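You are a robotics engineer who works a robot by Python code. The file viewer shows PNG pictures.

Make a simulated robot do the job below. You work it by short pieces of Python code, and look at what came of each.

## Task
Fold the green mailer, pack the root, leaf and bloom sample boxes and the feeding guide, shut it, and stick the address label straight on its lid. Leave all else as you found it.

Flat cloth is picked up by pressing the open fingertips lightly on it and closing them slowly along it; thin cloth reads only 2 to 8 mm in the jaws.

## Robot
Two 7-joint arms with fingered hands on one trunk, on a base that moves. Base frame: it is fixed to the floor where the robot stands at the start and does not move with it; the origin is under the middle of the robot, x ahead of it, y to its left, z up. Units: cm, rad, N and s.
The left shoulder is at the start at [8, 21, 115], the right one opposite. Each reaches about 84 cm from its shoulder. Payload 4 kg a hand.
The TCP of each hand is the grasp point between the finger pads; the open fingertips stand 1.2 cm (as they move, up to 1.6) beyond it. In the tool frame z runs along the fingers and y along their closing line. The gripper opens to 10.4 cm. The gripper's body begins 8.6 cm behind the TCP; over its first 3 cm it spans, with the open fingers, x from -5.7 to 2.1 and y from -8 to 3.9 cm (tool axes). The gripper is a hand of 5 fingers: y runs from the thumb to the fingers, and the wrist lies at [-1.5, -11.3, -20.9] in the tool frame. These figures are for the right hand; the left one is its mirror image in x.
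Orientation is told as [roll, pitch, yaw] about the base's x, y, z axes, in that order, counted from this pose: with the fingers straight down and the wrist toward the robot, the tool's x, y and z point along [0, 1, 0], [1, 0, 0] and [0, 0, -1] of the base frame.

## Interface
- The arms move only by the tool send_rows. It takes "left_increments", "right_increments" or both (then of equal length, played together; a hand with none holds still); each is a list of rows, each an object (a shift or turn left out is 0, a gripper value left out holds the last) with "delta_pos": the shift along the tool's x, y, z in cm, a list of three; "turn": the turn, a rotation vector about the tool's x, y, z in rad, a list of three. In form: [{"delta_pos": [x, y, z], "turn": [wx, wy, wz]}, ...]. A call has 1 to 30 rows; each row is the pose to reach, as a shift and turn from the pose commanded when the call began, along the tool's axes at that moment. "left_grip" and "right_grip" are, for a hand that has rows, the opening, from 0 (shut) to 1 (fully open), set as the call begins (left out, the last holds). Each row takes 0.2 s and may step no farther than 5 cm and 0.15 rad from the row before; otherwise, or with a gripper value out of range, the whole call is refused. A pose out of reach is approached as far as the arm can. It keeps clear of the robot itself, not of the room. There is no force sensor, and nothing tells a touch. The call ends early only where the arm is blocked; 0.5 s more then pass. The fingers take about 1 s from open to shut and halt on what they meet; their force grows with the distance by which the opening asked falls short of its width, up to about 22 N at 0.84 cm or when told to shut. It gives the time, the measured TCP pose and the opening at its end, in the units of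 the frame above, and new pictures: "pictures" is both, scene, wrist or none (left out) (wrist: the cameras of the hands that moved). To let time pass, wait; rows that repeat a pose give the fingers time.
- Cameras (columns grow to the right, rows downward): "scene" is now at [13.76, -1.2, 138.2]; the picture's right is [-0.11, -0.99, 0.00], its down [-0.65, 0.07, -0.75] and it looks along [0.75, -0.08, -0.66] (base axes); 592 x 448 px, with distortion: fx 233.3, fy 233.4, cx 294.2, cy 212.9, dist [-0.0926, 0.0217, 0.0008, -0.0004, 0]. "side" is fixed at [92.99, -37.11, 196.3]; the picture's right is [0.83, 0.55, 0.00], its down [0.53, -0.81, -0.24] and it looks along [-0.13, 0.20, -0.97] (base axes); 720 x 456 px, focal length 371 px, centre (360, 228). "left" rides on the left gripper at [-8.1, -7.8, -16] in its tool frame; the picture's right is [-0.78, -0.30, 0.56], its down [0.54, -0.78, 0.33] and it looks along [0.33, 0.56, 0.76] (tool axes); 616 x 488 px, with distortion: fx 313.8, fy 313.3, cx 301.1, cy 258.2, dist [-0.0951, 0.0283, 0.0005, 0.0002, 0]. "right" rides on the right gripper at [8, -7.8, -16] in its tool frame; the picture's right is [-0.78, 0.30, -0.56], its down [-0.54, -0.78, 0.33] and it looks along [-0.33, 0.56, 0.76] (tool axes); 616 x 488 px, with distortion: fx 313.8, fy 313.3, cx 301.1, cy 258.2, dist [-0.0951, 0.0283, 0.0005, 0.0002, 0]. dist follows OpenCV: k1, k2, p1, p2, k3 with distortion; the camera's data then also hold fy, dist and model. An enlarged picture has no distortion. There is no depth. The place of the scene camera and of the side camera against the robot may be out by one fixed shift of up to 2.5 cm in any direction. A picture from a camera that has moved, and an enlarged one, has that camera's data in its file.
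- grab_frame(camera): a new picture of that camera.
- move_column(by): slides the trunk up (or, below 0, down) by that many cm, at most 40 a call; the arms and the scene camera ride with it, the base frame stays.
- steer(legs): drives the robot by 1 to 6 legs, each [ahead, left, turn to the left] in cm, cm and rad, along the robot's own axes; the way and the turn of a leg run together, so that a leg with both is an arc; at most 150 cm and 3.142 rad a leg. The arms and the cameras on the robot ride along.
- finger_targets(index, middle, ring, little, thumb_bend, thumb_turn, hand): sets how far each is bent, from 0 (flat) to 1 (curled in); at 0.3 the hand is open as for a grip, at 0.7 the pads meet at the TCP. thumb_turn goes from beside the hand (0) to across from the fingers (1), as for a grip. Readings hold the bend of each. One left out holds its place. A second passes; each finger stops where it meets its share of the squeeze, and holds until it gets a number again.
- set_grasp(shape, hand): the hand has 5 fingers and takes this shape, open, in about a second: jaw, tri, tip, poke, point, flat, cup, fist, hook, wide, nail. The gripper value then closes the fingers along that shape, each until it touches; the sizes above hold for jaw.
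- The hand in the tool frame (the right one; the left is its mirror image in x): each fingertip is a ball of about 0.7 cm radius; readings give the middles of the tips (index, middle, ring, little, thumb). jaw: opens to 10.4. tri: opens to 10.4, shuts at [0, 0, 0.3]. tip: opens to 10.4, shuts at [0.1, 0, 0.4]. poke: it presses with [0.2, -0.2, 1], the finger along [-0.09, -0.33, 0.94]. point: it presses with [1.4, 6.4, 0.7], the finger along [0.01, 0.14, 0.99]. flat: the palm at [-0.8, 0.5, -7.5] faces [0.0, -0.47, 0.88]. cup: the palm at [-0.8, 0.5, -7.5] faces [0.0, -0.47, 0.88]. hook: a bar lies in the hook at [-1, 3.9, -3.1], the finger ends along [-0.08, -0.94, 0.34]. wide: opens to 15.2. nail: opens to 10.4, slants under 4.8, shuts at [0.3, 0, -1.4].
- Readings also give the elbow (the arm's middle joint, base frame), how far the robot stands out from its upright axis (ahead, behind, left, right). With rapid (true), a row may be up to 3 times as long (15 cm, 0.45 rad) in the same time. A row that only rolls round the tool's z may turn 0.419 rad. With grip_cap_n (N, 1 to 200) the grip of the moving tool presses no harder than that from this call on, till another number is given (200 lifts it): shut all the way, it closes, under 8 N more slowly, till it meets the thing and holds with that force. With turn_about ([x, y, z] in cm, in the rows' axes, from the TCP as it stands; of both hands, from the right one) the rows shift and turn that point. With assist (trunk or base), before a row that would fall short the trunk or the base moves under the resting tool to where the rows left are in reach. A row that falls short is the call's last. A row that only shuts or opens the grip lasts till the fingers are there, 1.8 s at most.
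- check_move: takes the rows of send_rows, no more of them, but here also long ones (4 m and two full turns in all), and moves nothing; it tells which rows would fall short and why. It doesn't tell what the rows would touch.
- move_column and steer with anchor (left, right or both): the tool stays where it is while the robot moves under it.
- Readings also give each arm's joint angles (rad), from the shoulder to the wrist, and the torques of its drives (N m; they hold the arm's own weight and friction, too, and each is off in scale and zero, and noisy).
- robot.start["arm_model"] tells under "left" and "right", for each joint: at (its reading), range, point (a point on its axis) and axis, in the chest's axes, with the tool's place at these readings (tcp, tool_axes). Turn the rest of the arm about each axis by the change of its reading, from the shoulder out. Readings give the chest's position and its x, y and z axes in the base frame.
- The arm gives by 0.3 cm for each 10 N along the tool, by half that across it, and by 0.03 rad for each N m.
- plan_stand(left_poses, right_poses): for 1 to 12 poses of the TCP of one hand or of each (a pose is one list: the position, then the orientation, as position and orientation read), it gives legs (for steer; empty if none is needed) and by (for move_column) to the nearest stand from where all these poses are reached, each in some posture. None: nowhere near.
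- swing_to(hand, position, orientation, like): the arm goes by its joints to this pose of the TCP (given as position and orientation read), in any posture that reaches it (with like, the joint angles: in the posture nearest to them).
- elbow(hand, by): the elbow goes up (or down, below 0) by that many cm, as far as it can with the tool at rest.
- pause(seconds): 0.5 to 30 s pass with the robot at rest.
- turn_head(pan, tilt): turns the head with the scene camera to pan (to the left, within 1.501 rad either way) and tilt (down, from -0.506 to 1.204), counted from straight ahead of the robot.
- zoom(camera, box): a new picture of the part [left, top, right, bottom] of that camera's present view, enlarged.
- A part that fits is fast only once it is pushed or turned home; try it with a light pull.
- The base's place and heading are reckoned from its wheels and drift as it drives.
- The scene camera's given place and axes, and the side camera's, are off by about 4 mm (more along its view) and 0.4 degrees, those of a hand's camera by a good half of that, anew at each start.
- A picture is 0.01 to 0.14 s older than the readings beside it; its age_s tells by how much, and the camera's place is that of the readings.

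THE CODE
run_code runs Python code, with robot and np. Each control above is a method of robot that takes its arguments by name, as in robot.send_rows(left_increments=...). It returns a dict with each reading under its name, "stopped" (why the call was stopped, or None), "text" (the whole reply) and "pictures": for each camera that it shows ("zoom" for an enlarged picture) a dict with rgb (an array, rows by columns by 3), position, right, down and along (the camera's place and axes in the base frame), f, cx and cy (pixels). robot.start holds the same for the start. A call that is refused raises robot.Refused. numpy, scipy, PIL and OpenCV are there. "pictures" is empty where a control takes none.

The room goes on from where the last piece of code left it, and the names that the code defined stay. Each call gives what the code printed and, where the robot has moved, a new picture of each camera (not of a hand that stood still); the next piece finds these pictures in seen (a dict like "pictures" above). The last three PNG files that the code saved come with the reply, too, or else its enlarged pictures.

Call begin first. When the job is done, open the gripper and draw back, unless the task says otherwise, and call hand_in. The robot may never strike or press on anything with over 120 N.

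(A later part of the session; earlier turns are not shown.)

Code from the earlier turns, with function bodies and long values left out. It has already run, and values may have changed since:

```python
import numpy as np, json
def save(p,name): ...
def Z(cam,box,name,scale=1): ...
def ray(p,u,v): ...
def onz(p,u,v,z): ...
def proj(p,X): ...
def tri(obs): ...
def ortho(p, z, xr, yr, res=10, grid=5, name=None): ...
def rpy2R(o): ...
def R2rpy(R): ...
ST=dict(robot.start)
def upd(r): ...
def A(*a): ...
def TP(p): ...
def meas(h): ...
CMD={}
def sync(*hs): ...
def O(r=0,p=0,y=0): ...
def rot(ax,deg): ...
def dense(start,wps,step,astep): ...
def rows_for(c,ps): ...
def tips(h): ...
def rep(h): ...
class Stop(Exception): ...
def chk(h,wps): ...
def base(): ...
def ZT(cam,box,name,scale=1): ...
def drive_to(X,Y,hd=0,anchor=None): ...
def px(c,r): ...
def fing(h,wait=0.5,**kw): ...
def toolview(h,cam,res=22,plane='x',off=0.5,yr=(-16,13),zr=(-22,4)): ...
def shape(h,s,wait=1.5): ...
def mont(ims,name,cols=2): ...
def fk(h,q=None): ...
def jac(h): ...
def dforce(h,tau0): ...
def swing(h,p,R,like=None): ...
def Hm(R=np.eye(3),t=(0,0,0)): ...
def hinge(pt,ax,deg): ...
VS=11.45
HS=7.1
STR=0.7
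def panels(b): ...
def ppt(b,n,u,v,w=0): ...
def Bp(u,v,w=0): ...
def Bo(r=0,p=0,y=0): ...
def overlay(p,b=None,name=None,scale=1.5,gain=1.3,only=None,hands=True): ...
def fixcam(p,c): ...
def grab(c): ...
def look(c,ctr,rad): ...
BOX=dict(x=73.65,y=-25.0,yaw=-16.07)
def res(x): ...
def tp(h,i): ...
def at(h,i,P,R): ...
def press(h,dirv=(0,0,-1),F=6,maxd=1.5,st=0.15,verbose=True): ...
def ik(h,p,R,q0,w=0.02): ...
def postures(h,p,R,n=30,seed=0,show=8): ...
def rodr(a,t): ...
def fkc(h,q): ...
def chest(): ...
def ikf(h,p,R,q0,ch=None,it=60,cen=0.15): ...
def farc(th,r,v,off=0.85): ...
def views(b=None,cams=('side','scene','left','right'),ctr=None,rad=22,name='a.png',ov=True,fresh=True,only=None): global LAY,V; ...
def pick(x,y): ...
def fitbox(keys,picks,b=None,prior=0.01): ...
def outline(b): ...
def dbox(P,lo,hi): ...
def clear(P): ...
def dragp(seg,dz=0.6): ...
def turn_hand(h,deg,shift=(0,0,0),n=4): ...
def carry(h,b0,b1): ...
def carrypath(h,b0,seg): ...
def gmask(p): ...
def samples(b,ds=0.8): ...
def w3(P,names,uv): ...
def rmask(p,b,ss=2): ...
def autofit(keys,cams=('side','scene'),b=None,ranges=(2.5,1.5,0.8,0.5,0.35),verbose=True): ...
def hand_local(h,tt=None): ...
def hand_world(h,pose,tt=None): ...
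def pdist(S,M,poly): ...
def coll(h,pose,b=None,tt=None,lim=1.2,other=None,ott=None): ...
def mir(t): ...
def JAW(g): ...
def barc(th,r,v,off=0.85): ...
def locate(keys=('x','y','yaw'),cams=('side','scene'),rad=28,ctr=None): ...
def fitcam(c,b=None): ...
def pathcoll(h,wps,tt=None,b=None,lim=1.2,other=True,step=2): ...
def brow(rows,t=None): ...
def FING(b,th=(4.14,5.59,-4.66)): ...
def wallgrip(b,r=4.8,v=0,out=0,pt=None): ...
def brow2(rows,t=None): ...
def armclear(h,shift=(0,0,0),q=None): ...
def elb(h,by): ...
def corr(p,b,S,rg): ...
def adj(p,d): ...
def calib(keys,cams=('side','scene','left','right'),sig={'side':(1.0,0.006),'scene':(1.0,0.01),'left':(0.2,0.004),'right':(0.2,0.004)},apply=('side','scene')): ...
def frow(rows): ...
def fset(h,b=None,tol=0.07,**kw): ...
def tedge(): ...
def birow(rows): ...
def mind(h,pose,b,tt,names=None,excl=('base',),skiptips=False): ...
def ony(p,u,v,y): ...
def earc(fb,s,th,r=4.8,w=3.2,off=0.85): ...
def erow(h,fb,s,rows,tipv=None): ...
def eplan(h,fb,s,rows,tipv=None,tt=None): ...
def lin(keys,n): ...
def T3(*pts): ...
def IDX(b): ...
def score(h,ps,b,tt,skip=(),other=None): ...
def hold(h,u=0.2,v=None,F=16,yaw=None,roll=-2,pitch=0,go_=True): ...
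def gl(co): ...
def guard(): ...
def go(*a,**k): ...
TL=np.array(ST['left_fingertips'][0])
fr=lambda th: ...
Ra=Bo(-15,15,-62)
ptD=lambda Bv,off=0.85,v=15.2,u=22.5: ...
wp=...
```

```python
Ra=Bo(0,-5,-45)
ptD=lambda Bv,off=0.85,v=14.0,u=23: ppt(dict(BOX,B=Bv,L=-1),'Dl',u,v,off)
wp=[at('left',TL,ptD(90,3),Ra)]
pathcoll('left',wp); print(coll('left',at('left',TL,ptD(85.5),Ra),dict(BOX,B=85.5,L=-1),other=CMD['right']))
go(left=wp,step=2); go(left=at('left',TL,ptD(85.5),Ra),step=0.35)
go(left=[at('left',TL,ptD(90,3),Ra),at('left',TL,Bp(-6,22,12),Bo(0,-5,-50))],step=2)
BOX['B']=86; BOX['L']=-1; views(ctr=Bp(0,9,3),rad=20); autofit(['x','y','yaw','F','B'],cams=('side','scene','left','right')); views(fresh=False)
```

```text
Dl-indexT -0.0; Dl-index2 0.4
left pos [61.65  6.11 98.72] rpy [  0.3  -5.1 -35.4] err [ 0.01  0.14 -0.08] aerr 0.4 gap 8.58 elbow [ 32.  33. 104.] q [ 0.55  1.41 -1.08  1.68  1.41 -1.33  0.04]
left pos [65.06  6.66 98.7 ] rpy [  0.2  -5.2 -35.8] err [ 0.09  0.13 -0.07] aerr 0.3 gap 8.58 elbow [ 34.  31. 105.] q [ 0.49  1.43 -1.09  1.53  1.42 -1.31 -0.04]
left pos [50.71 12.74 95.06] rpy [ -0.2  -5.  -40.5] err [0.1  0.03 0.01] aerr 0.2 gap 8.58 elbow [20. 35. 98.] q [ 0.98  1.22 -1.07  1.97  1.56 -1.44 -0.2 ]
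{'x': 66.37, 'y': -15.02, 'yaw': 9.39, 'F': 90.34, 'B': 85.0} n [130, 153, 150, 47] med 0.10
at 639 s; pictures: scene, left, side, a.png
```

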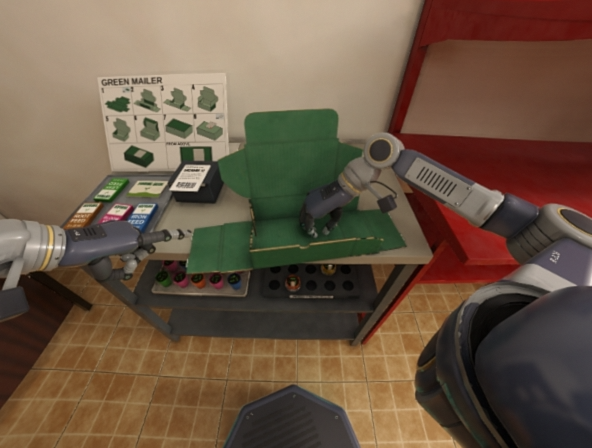

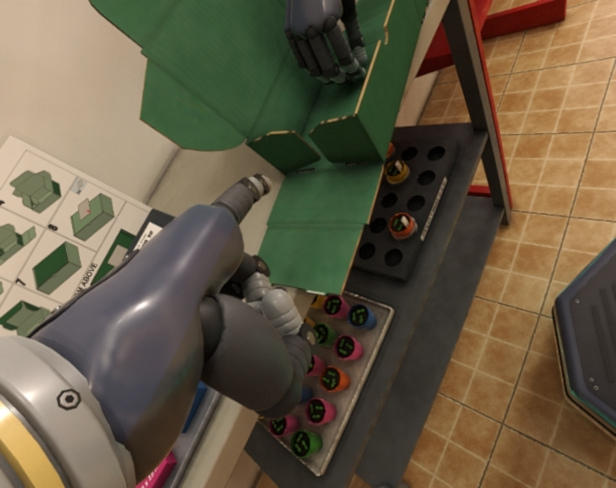

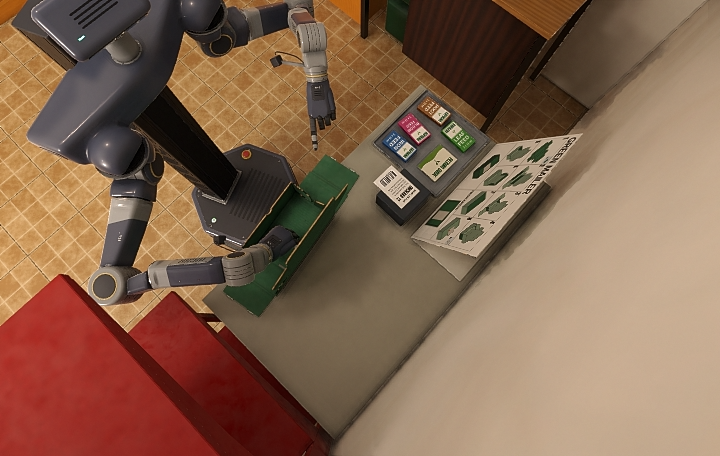

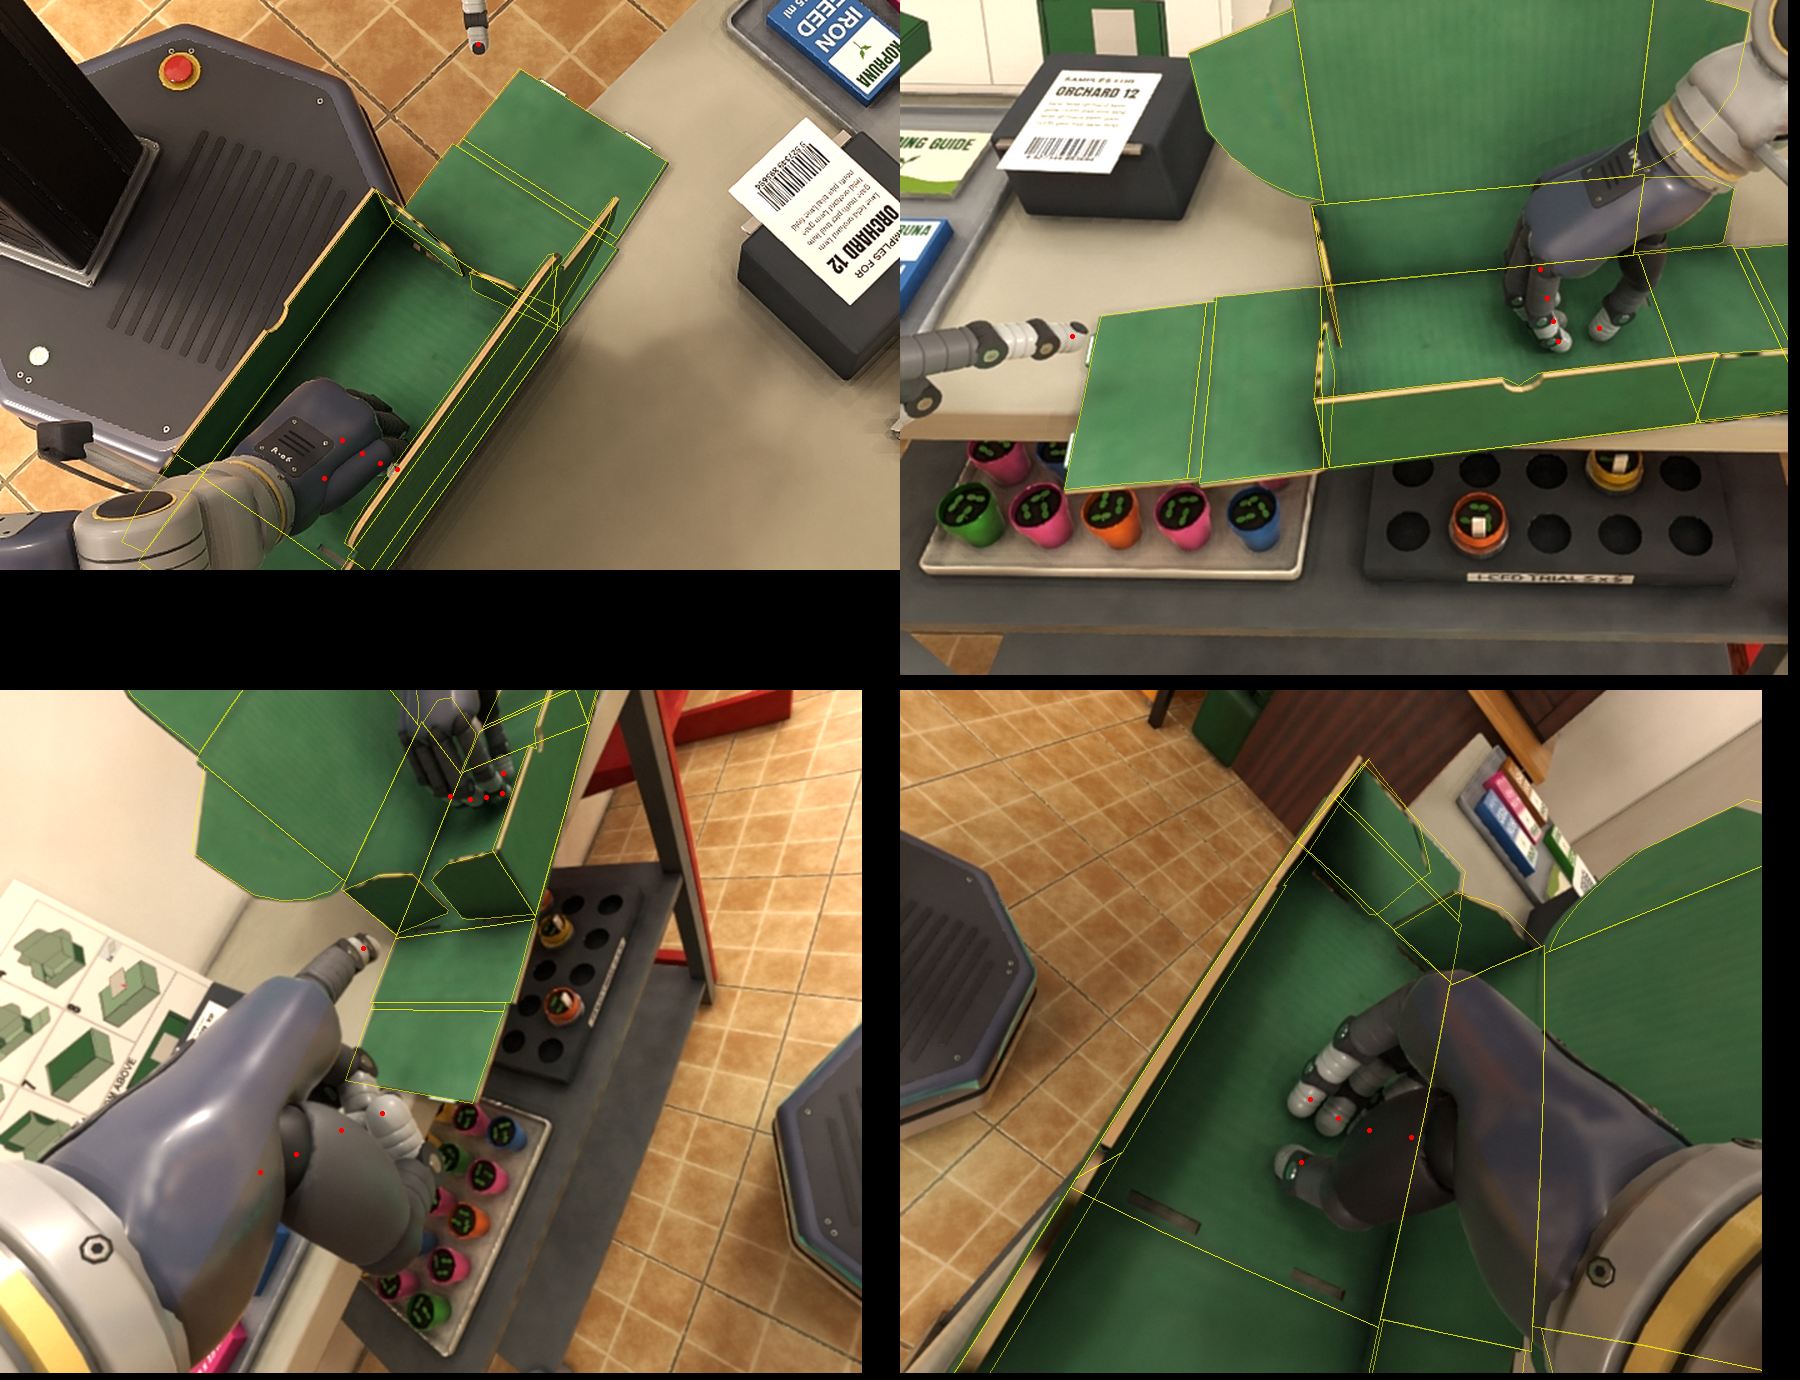

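```python
def sstate(s,S,ph,b=None):
    n='l' if s>0 else 'r'; b=dict(b or BOX); b['S'+n]=S; b['I'+n]=ph; b.pop('J'+n,None); return b
def sarc(s,S,ph,r,u,off=0.85):
    return ppt(sstate(s,S,ph),'I'+('l' if s>0 else 'r'),u,s*(VS+HS+STR+r),-off)
def srow(h,s,rows,tv): return [at(h,tv,sarc(s,S,ph,r,u,off),Bo(rl,pt,yw)) for k,S,ph,r,u,off,rl,pt,yw in rows]
def splan(h,s,rows,tv,tt=None):
    o='right' if h=='left' else 'left'; q=np.array(ST[h+'_joint angles'])
    for row,ps in zip(rows,srow(h,s,rows,tv)):
        q,e,m,el=ikf(h,ps[0],ps[1],q); b=sstate(s,row[1],row[2])
        print(row[1:3],ps[0],'ik %.1f m%.2f'%(e,m),el.round(0),coll(h,ps,b,tt,other=CMD[o]),armclear(h,q=q))
TL=np.array(ST['left_fingertips'][0])
pS=lin([(0,0,0,4.5,-4.3,2.2,0,-46,-55),(1,0,0,4.5,-4.3,0.85,0,-46,-55),(2,10,10,4.5,-4.2,0.85,0,-46,-55),(4,35,20,4.5,-3.2,0.85,0,-42,-55),(6,62,24,4.6,-2.5,0.85,0,-32,-58),(8,89,28,4.8,-2,0.85,0,-20,-62),(10,89,62,4.8,-2,0.85,0,-5,-65),(12,89,96,4.6,-2,0.85,0,8,-68)],1)
splan('left',1,pS,TL)
ap=[at('left',TL,Bp(-10.5,24,8),Bo(0,-25,-55)),at('left',TL,Bp(-10.5,24,-2.3),Bo(0,-46,-55))]
pathcoll('left',ap+srow('left',1,pS[:1],TL))
print(chk('left',ap+srow('left',1,pS,TL)))
```

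```text
(0.0, 0.0) [55.72 11.97 75.41] ik 0.0 m0.63 [15. 13. 80.] Il-index2 0.6 {}
(0.0, 0.0) [55.72 11.97 76.76] ik 0.0 m0.59 [16. 12. 80.] Il-indexT 0.0; Il-index2 -0.7 {}
(10.0, 10.0) [55.83 11.88 79.76] ik 0.0 m0.58 [17. 13. 80.] Il-indexT 0.0; Il-index2 -0.1 {}
(22.5, 15.0) [56.27 11.25 82.91] ik 0.0 m0.62 [17. 14. 80.] Il-indexT 0.0; Il-index2 0.2 {}
(35.0, 20.0) [56.83  9.9  85.73] ik 0.0 m0.68 [17. 16. 81.] Il-indexT 0.0; Il-index2 0.4 {}
(48.5, 22.0) [57.18  8.37 88.4 ] ik 0.0 m0.76 [18. 21. 83.] Il-indexT 0.0; Il-index2 0.6 {}
(62.0, 24.0) [57.66  6.36 90.5 ] ik 0.0 m0.74 [20. 26. 86.] Il-indexT 0.0; Il-index2 0.7 {}
(75.5, 26.0) [58.15  4.12 92.13] ik 0.0 m0.74 [23. 30. 90.] Il-indexT 0.0; Il-index2 0.8 {}
(89.0, 28.0) [58.75  1.69 93.05] ik 0.0 m0.77 [27. 31. 94.] Il-indexT 0.0; Il-index2 0.9 {}
(89.0, 45.0) [58.77  0.96 93.51] ik 0.0 m0.82 [30. 32. 98.] Il-indexT 0.0; Il-index2 1.0 {}
(89.0, 62.0) [58.87  0.36 93.68] ik 0.0 m0.75 [ 33.  31. 102.] Il-indexT 0.0; Il-index2 1.0 {}
(89.0, 79.0) [59.04  0.03 93.44] ik 0.0 m0.68 [ 35.  30. 104.] Il-indexT 0.0; Il-index2 1.0 {}
(89.0, 96.0) [59.21  0.   93.11] ik 0.0 m0.62 [ 37.  29. 106.] Il-indexT 0.0; Il-index2 0.9 {}
  13 [54.18 11.78 75.38] Il-index2 0.7
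  14 [55.72 11.97 75.41] Il-index2 0.6
every row is in reach
left fingertips at the last pose, as now bent (base frame): [[61.0, -19.9, 94.2], [59.4, -10.2, 97.8], [60.9, -9.4, 98.6], [61.9, -8.9, 99.3], [58.1, -10.7, 97.2]]
at 639 s; pictures: scene, side
```

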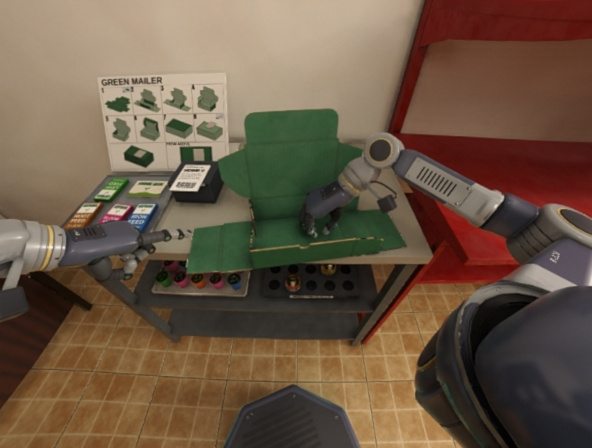

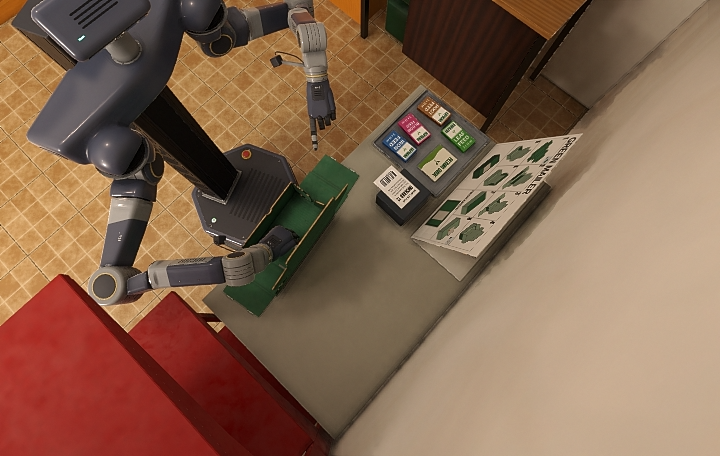

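```python
pS=lin([(0,0,0,4.5,-4.3,2.5,0,-50,-55),(1,0,0,4.5,-4.3,0.85,0,-50,-55),(2,10,10,4.5,-4.2,0.85,0,-49,-55),(4,35,20,4.5,-3.2,0.85,0,-42,-55),(6,62,24,4.6,-2.5,0.85,0,-32,-58),(8,89,28,4.8,-2,0.85,0,-20,-62),(10,89,62,4.8,-2,0.85,0,-5,-65),(12,89,96,4.6,-2,0.85,0,8,-68)],1)
ap=[at('left',TL,Bp(-10.5,24,8),Bo(0,-25,-55)),at('left',TL,Bp(-10.5,24,-2.5),Bo(0,-50,-55))]
go(left=ap+srow('left',1,pS[:1],TL),step=2)
p1=grab('left')
go(left=srow('left',1,pS[1:7],TL),step=0.9)
BOX.update(Sl=62,Il=24); views(ctr=Bp(0,12,4),rad=18)
overlay(p1,sstate(1,0,0),scale=1.4,hands=False).save('b.png')
```

```text
left pos [56.36 11.79 74.67] rpy [  0.1 -49.8 -45.6] err [ 0.21  0.26 -0.12] aerr 0.2 gap 8.58 elbow [13. 19. 82.] q [ 1.31  0.41 -1.4   1.34  1.98 -1.17 -1.71]
left pos [57.81  6.35 90.5 ] rpy [ -0.1 -32.3 -48.4] err [ 0.14 -0.01 -0.  ] aerr 0.3 gap 8.81 elbow [19. 32. 91.] q [ 1.01  0.93 -1.35  1.83  1.7  -0.9  -0.74]
at 649 s; pictures: scene, left, side, a.png, b.png
```

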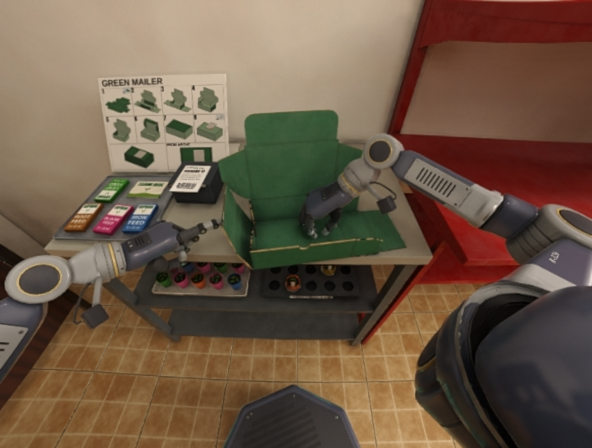

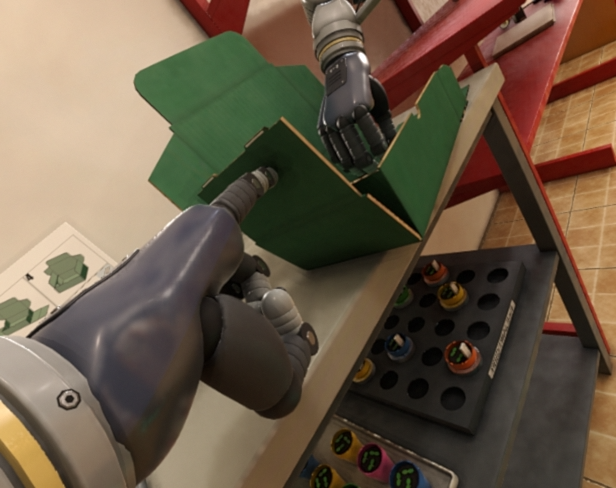

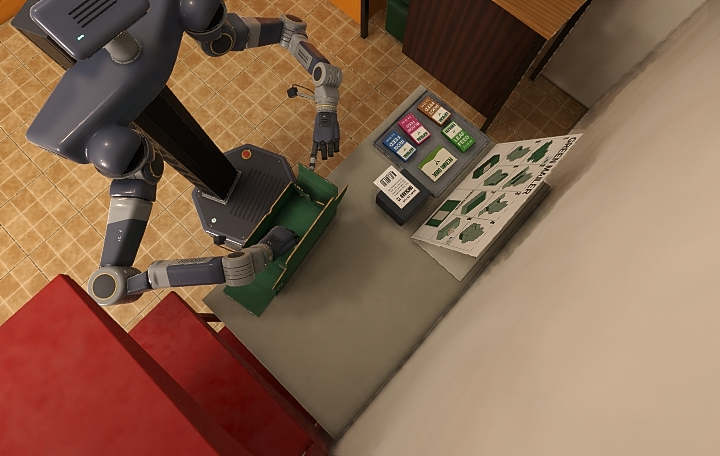

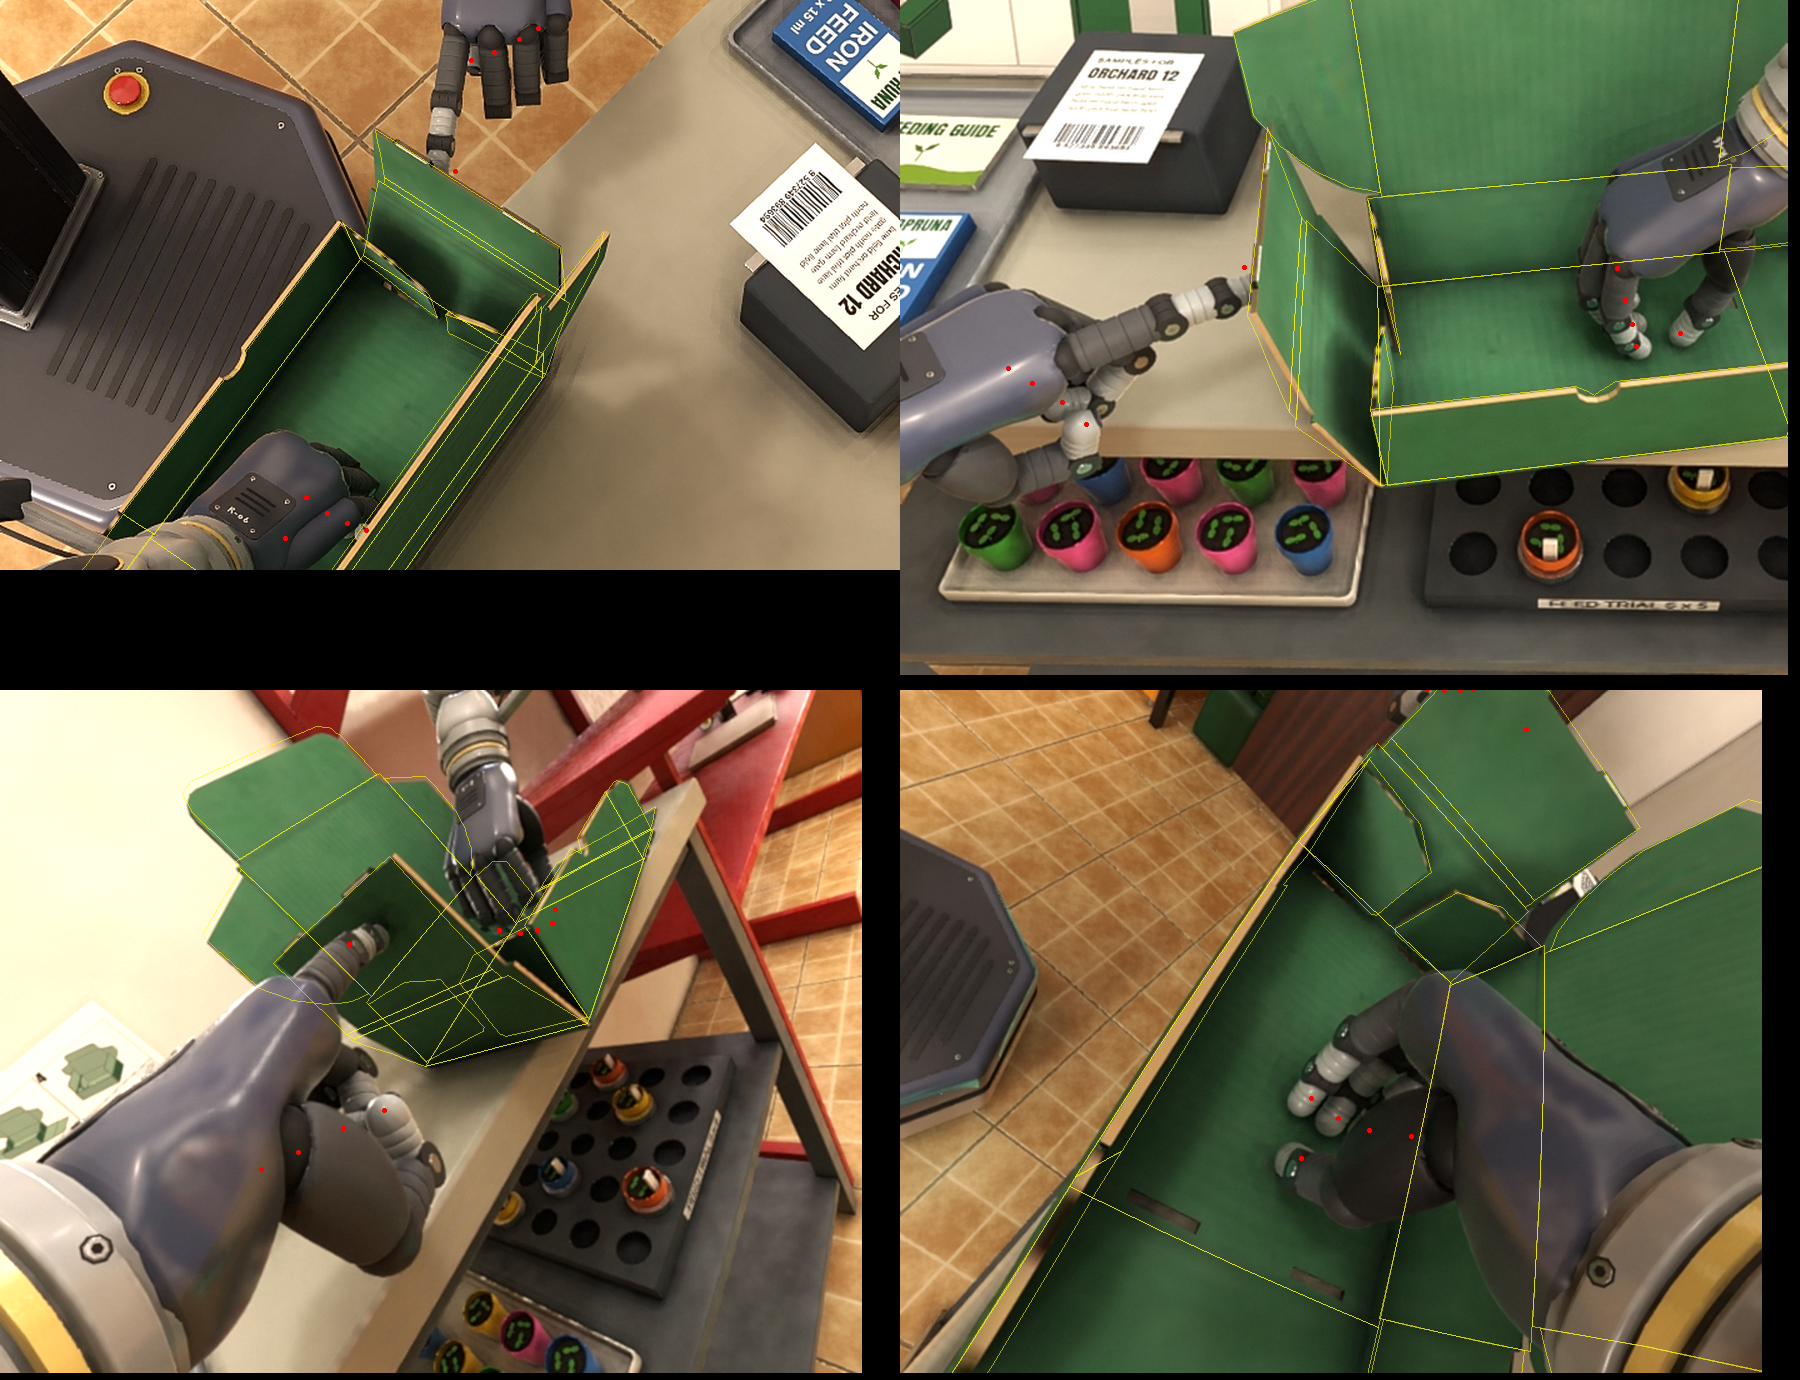

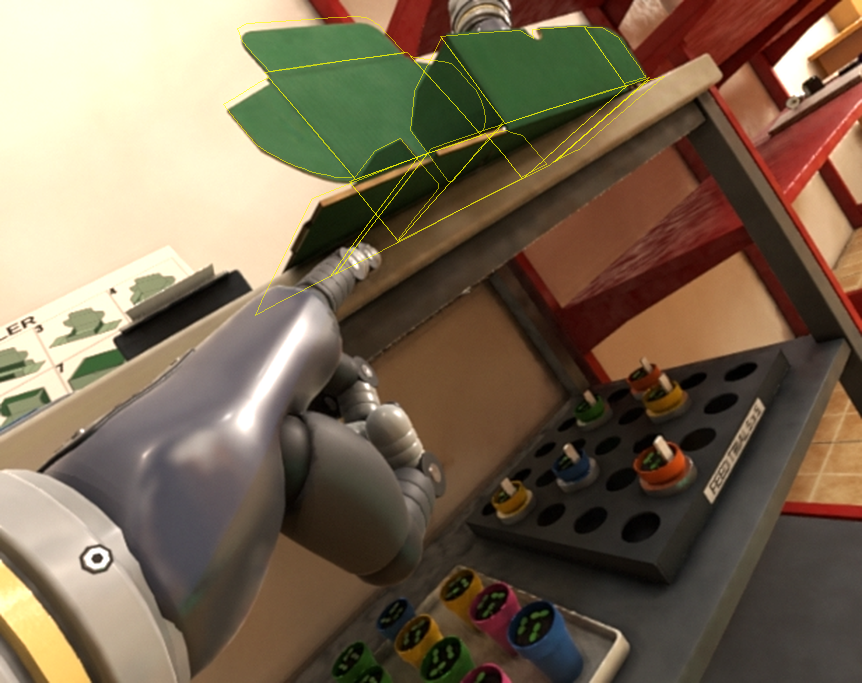

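```python
go(left=srow('left',1,pS[7:11],TL),step=0.8)
BOX.update(Sl=89,Il=62); views(ctr=Bp(0,10,4),rad=16)
```

```text
left pos [59.11  0.36 93.66] rpy [ -0.3  -5.6 -55.5] err [ 0.24 -0.   -0.02] aerr 0.6 gap 8.82 elbow [ 32.  33. 105.] q [ 0.54  1.43 -1.31  1.69  1.65 -1.13 -0.27]
at 652 s; pictures: scene, left, side, a.png
```

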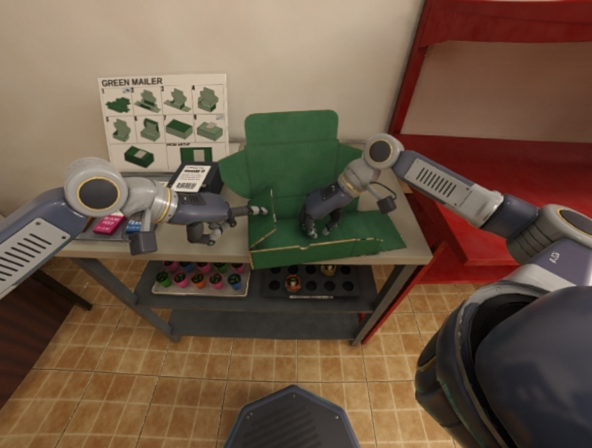

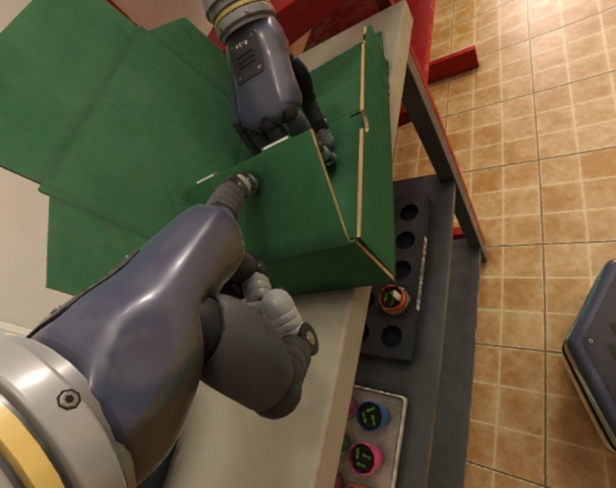

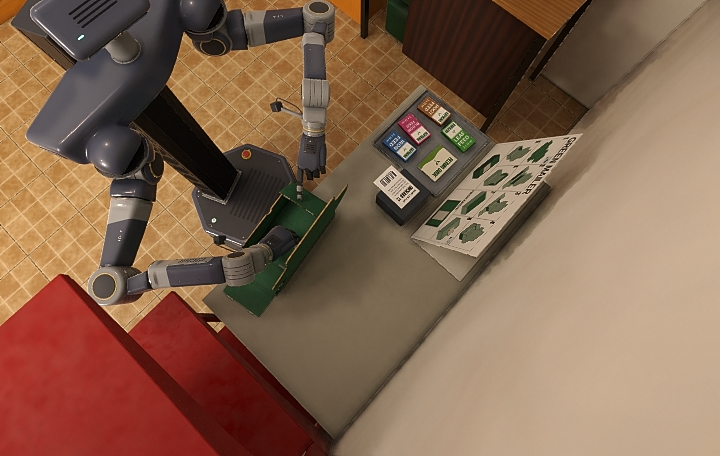

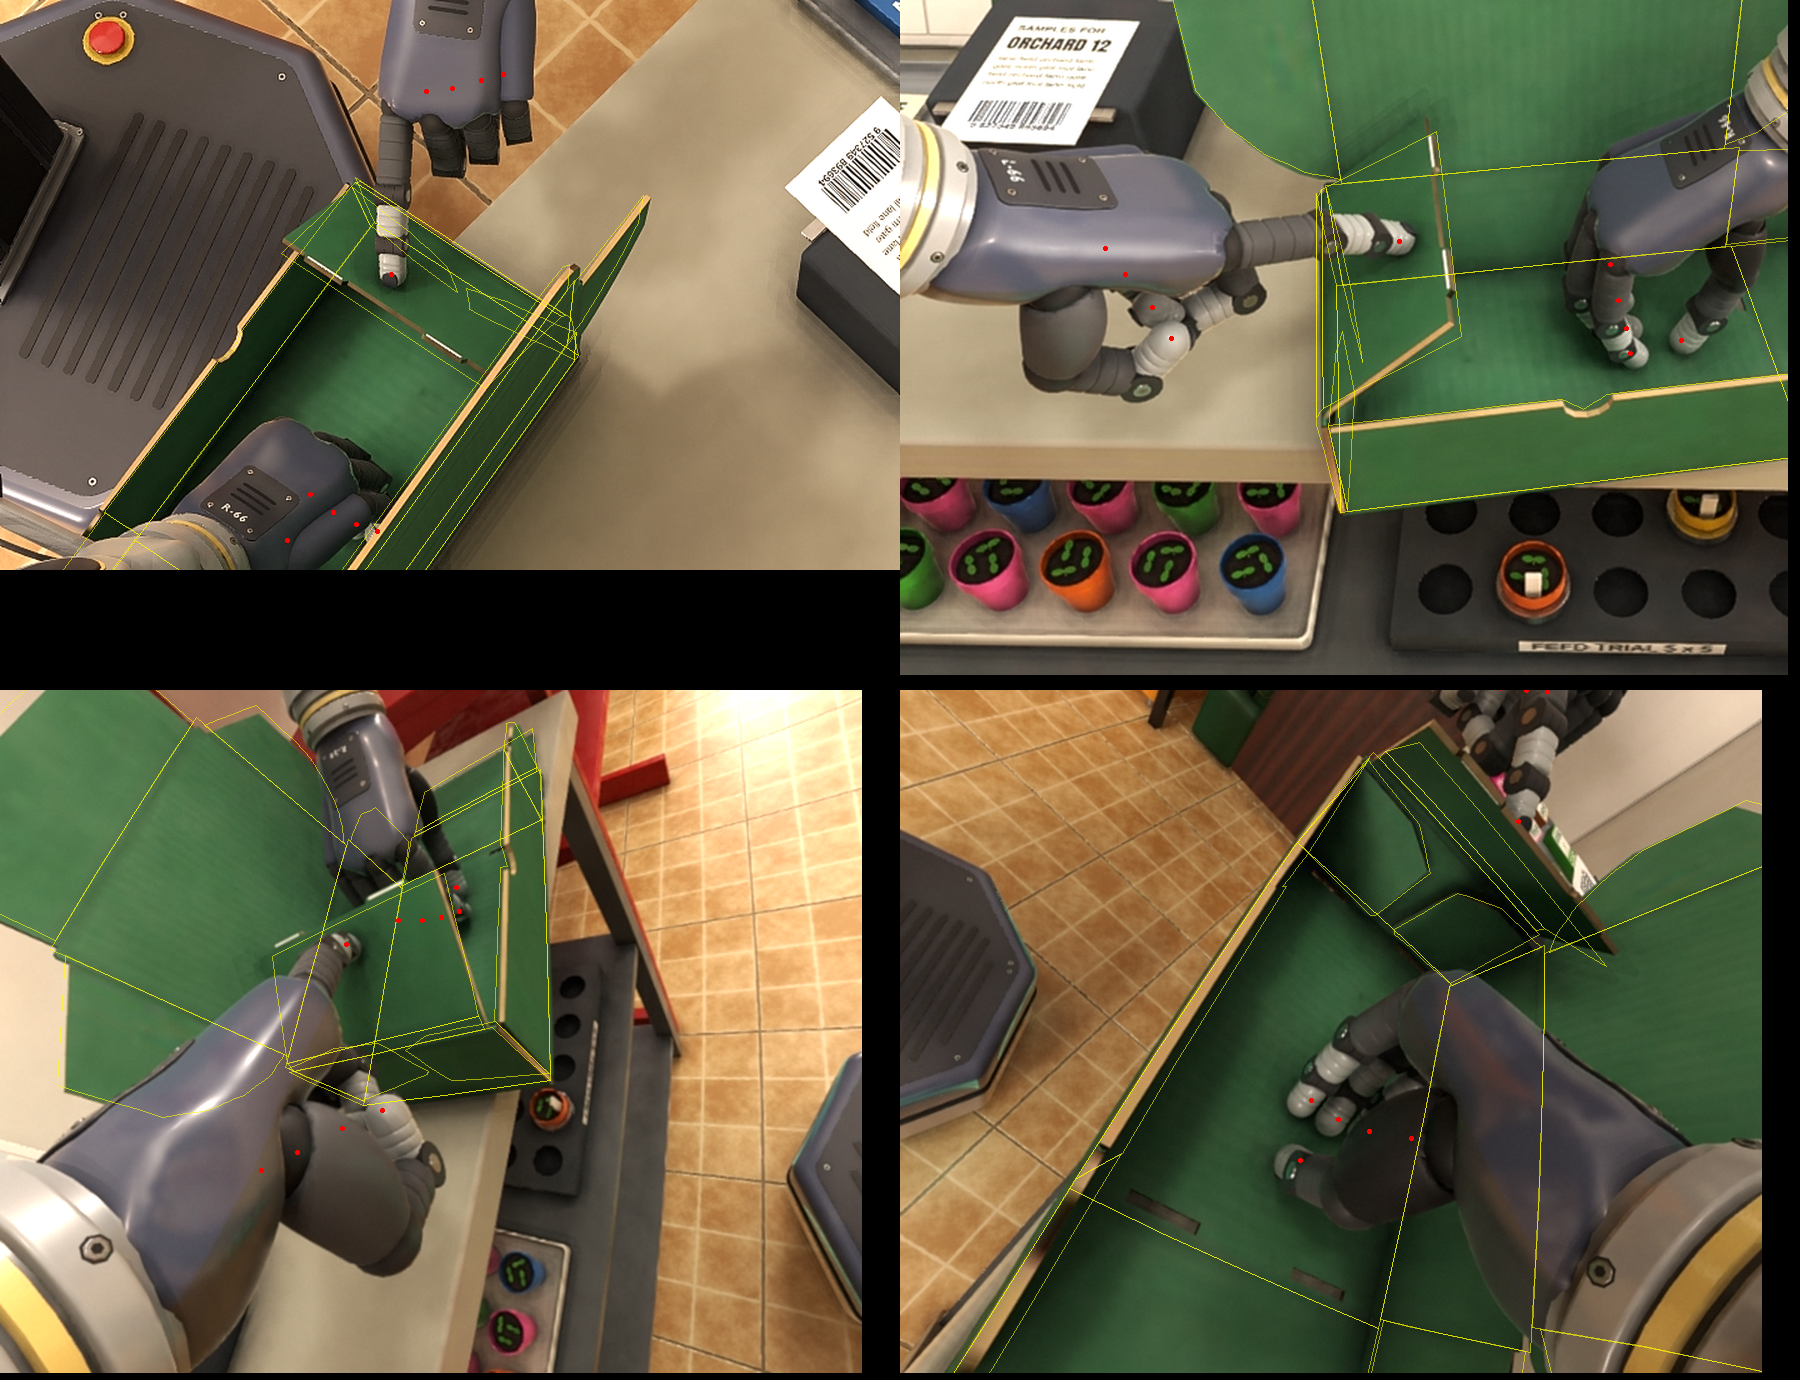

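```python
TL=A(-1.25,9.6,-2.55)
pS2=lin([(0,89,62,4.8,-2,0.85,0,-5,-65),(3,89,104,4.4,-2,0.85,0,10,-68)],1)
go(left=srow('left',1,pS2[1:],TL),step=0.6)
BOX.update(Sl=89,Il=100); views(ctr=Bp(0,10,4),rad=14); print(tips('left')[0],sarc(1,89,104,4.4,-2),ST['left_bend'])
```

```text
left pos [59.56  0.2  93.01] rpy [  0.1   9.7 -58.6] err [ 0.32 -0.01  0.18] aerr 0.3 gap 8.62 elbow [ 37.  30. 110.] q [ 0.35  1.57 -1.37  1.52  1.68 -1.31 -0.25]
[64.   -8.84 93.79] [63.33 -8.88 93.68] [0.0, 0.93, 0.95, 0.96, 1.0, 1.0]
at 654 s; pictures: scene, right, left, side, a.png
```

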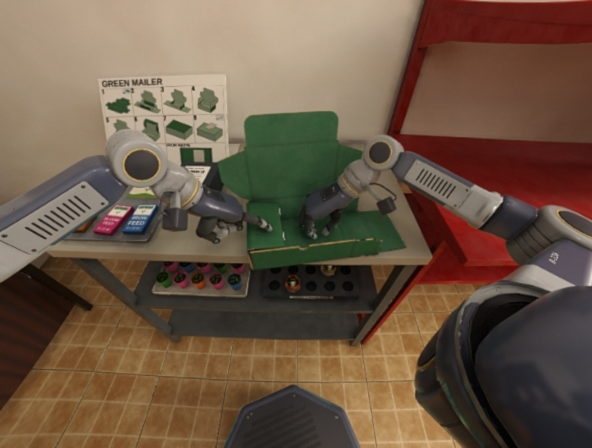

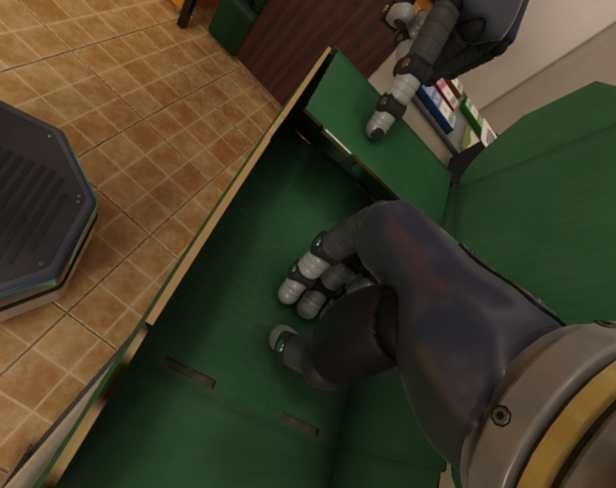

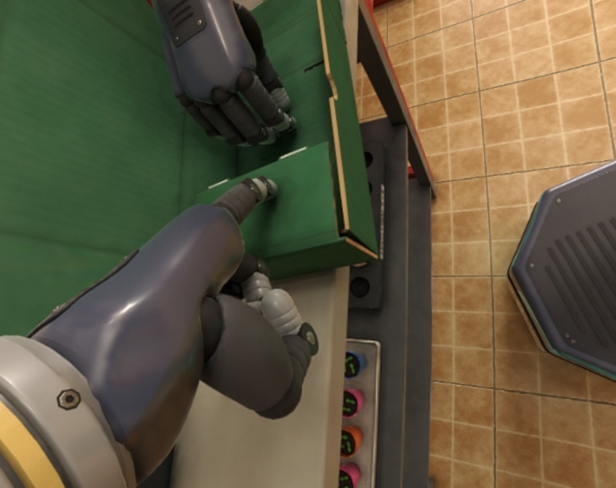

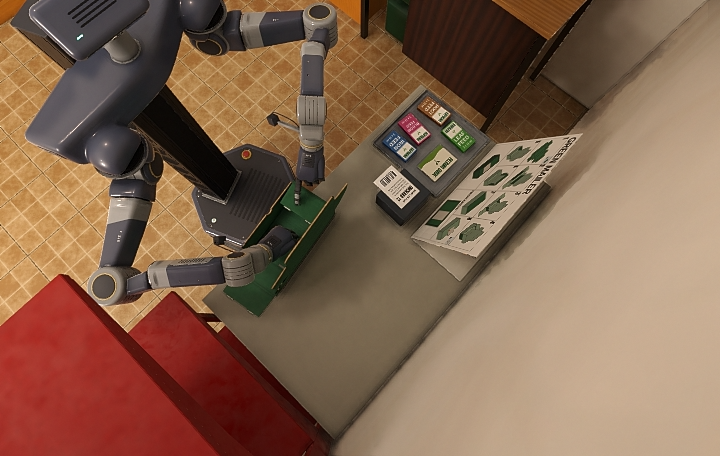

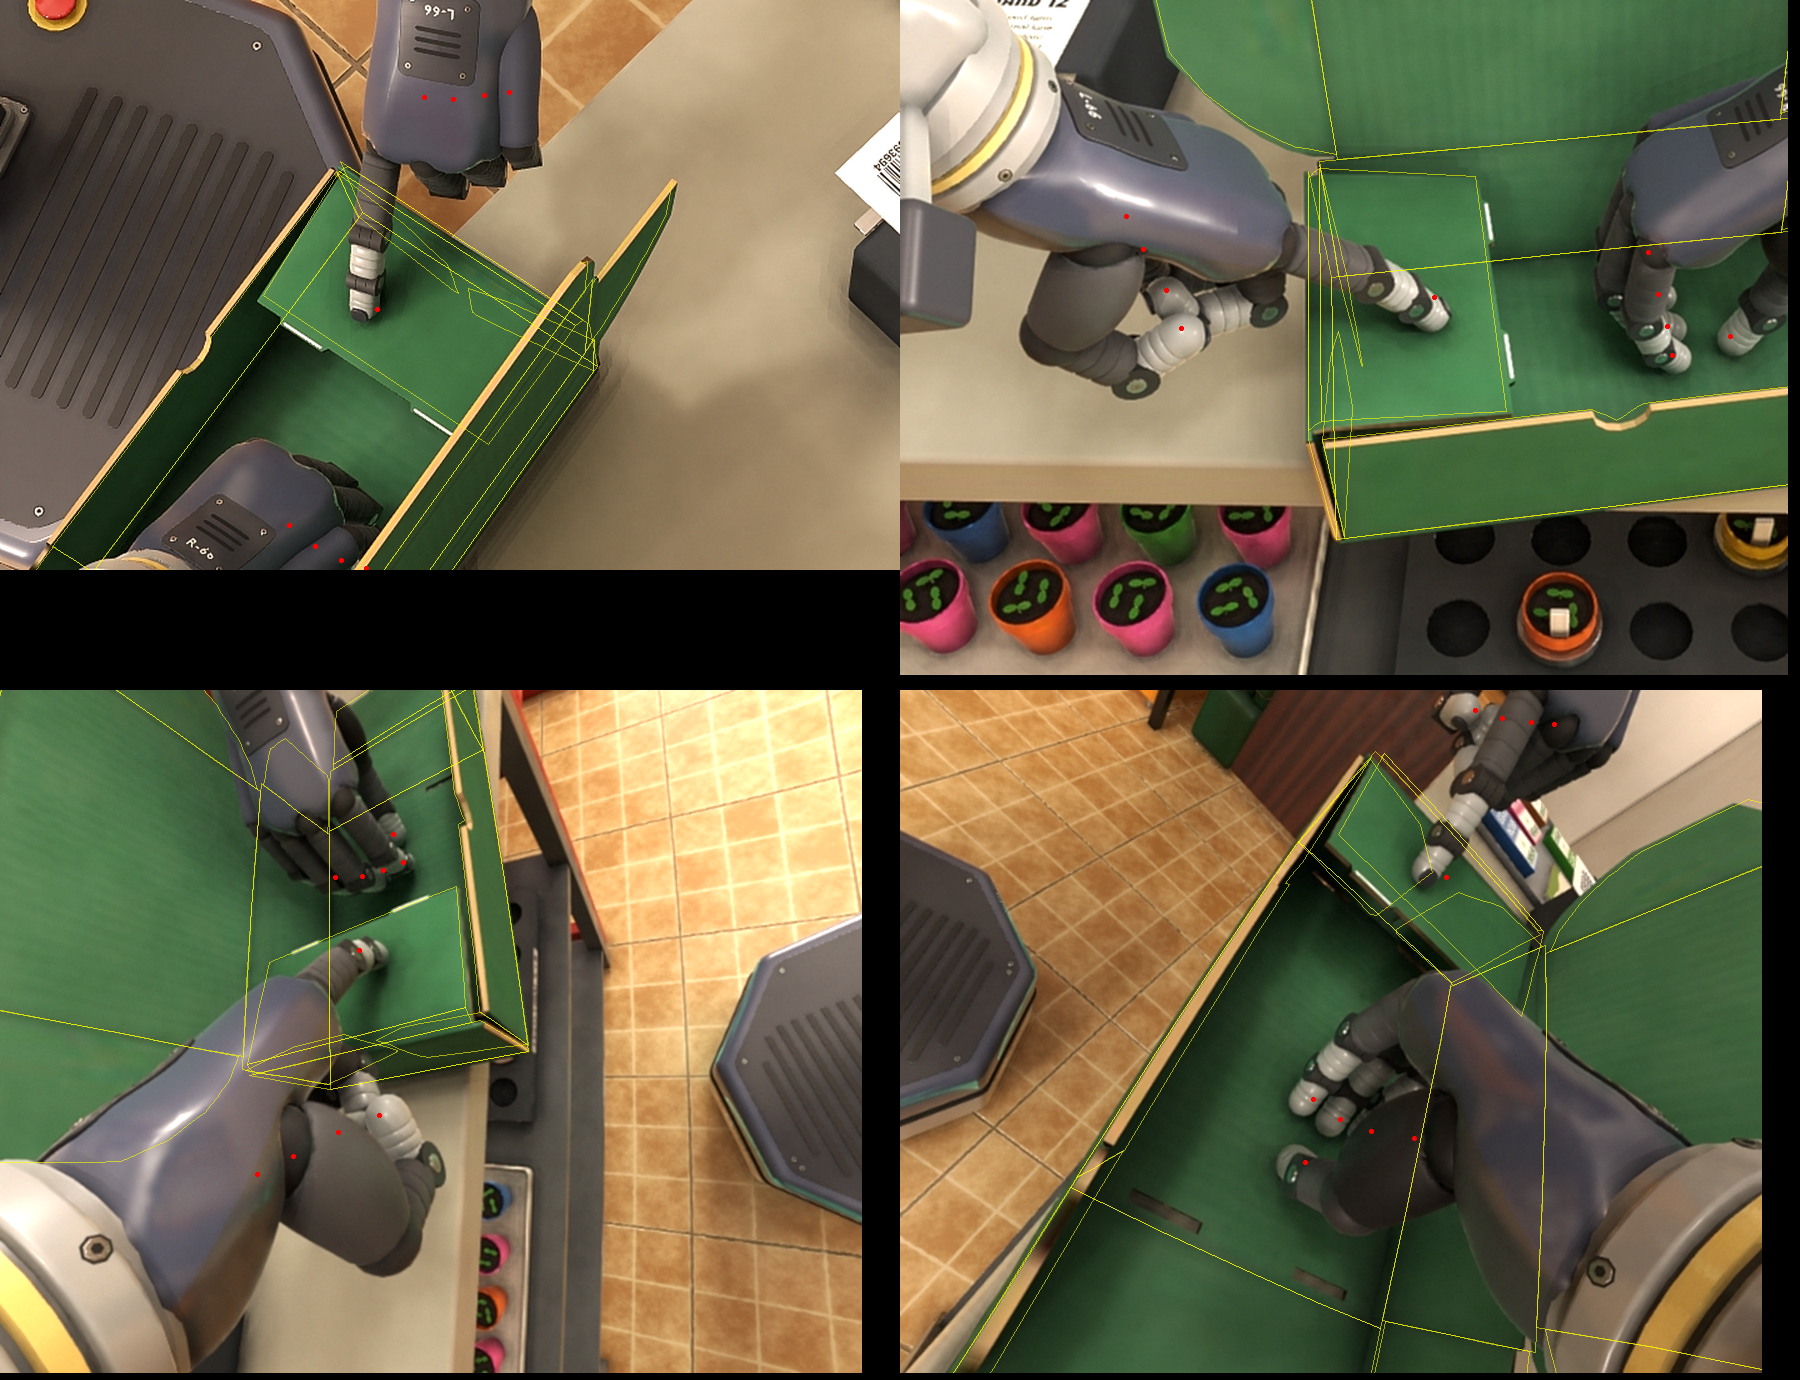

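```python
pS3=lin([(0,89,104,4.4,-2,0.85,0,10,-68),(3,89,132,4.5,-2,0.85,0,24,-70)],1)
splan('left',1,pS3,TL)
go(left=srow('left',1,pS3[1:],TL),step=0.5)
BOX.update(Sl=89,Il=128); views(ctr=Bp(0,10,4),rad=14); print(tips('left')[0],sarc(1,89,132,4.5,-2),ST['left_bend'])
```

```text
(89.0, 104.0) [59.24  0.22 92.83] ik 0.0 m0.61 [ 37.  29. 107.] Il-indexT -0.1; Il-index2 0.7 {}
(89.0, 113.33) [59.32  0.32 92.86] ik 0.0 m0.56 [ 38.  28. 108.] Il-indexT -0.1; Il-index2 0.6 {}
(89.0, 122.67) [59.42  0.48 92.89] ik 0.0 m0.51 [ 40.  27. 110.] Il-indexT -0.1; Il-index2 0.6 {}
(89.0, 132.0) [59.53  0.7  92.96] ik 0.0 m0.47 [ 40.  25. 111.] Il-indexT -0.1; Il-index2 0.5 {}
left pos [59.87  0.71 92.81] rpy [ -0.2  23.8 -60.4] err [ 0.34  0.01 -0.15] aerr 0.4 gap 9.18 elbow [ 40.  25. 113.] q [ 0.18  1.68 -1.45  1.34  1.72 -1.49 -0.27]
[63.55 -9.53 91.71] [63.26 -8.45 91.38] [0.0, 0.93, 0.95, 0.96, 1.0, 1.0]
at 656 s; pictures: scene, right, left, side, a.png
```

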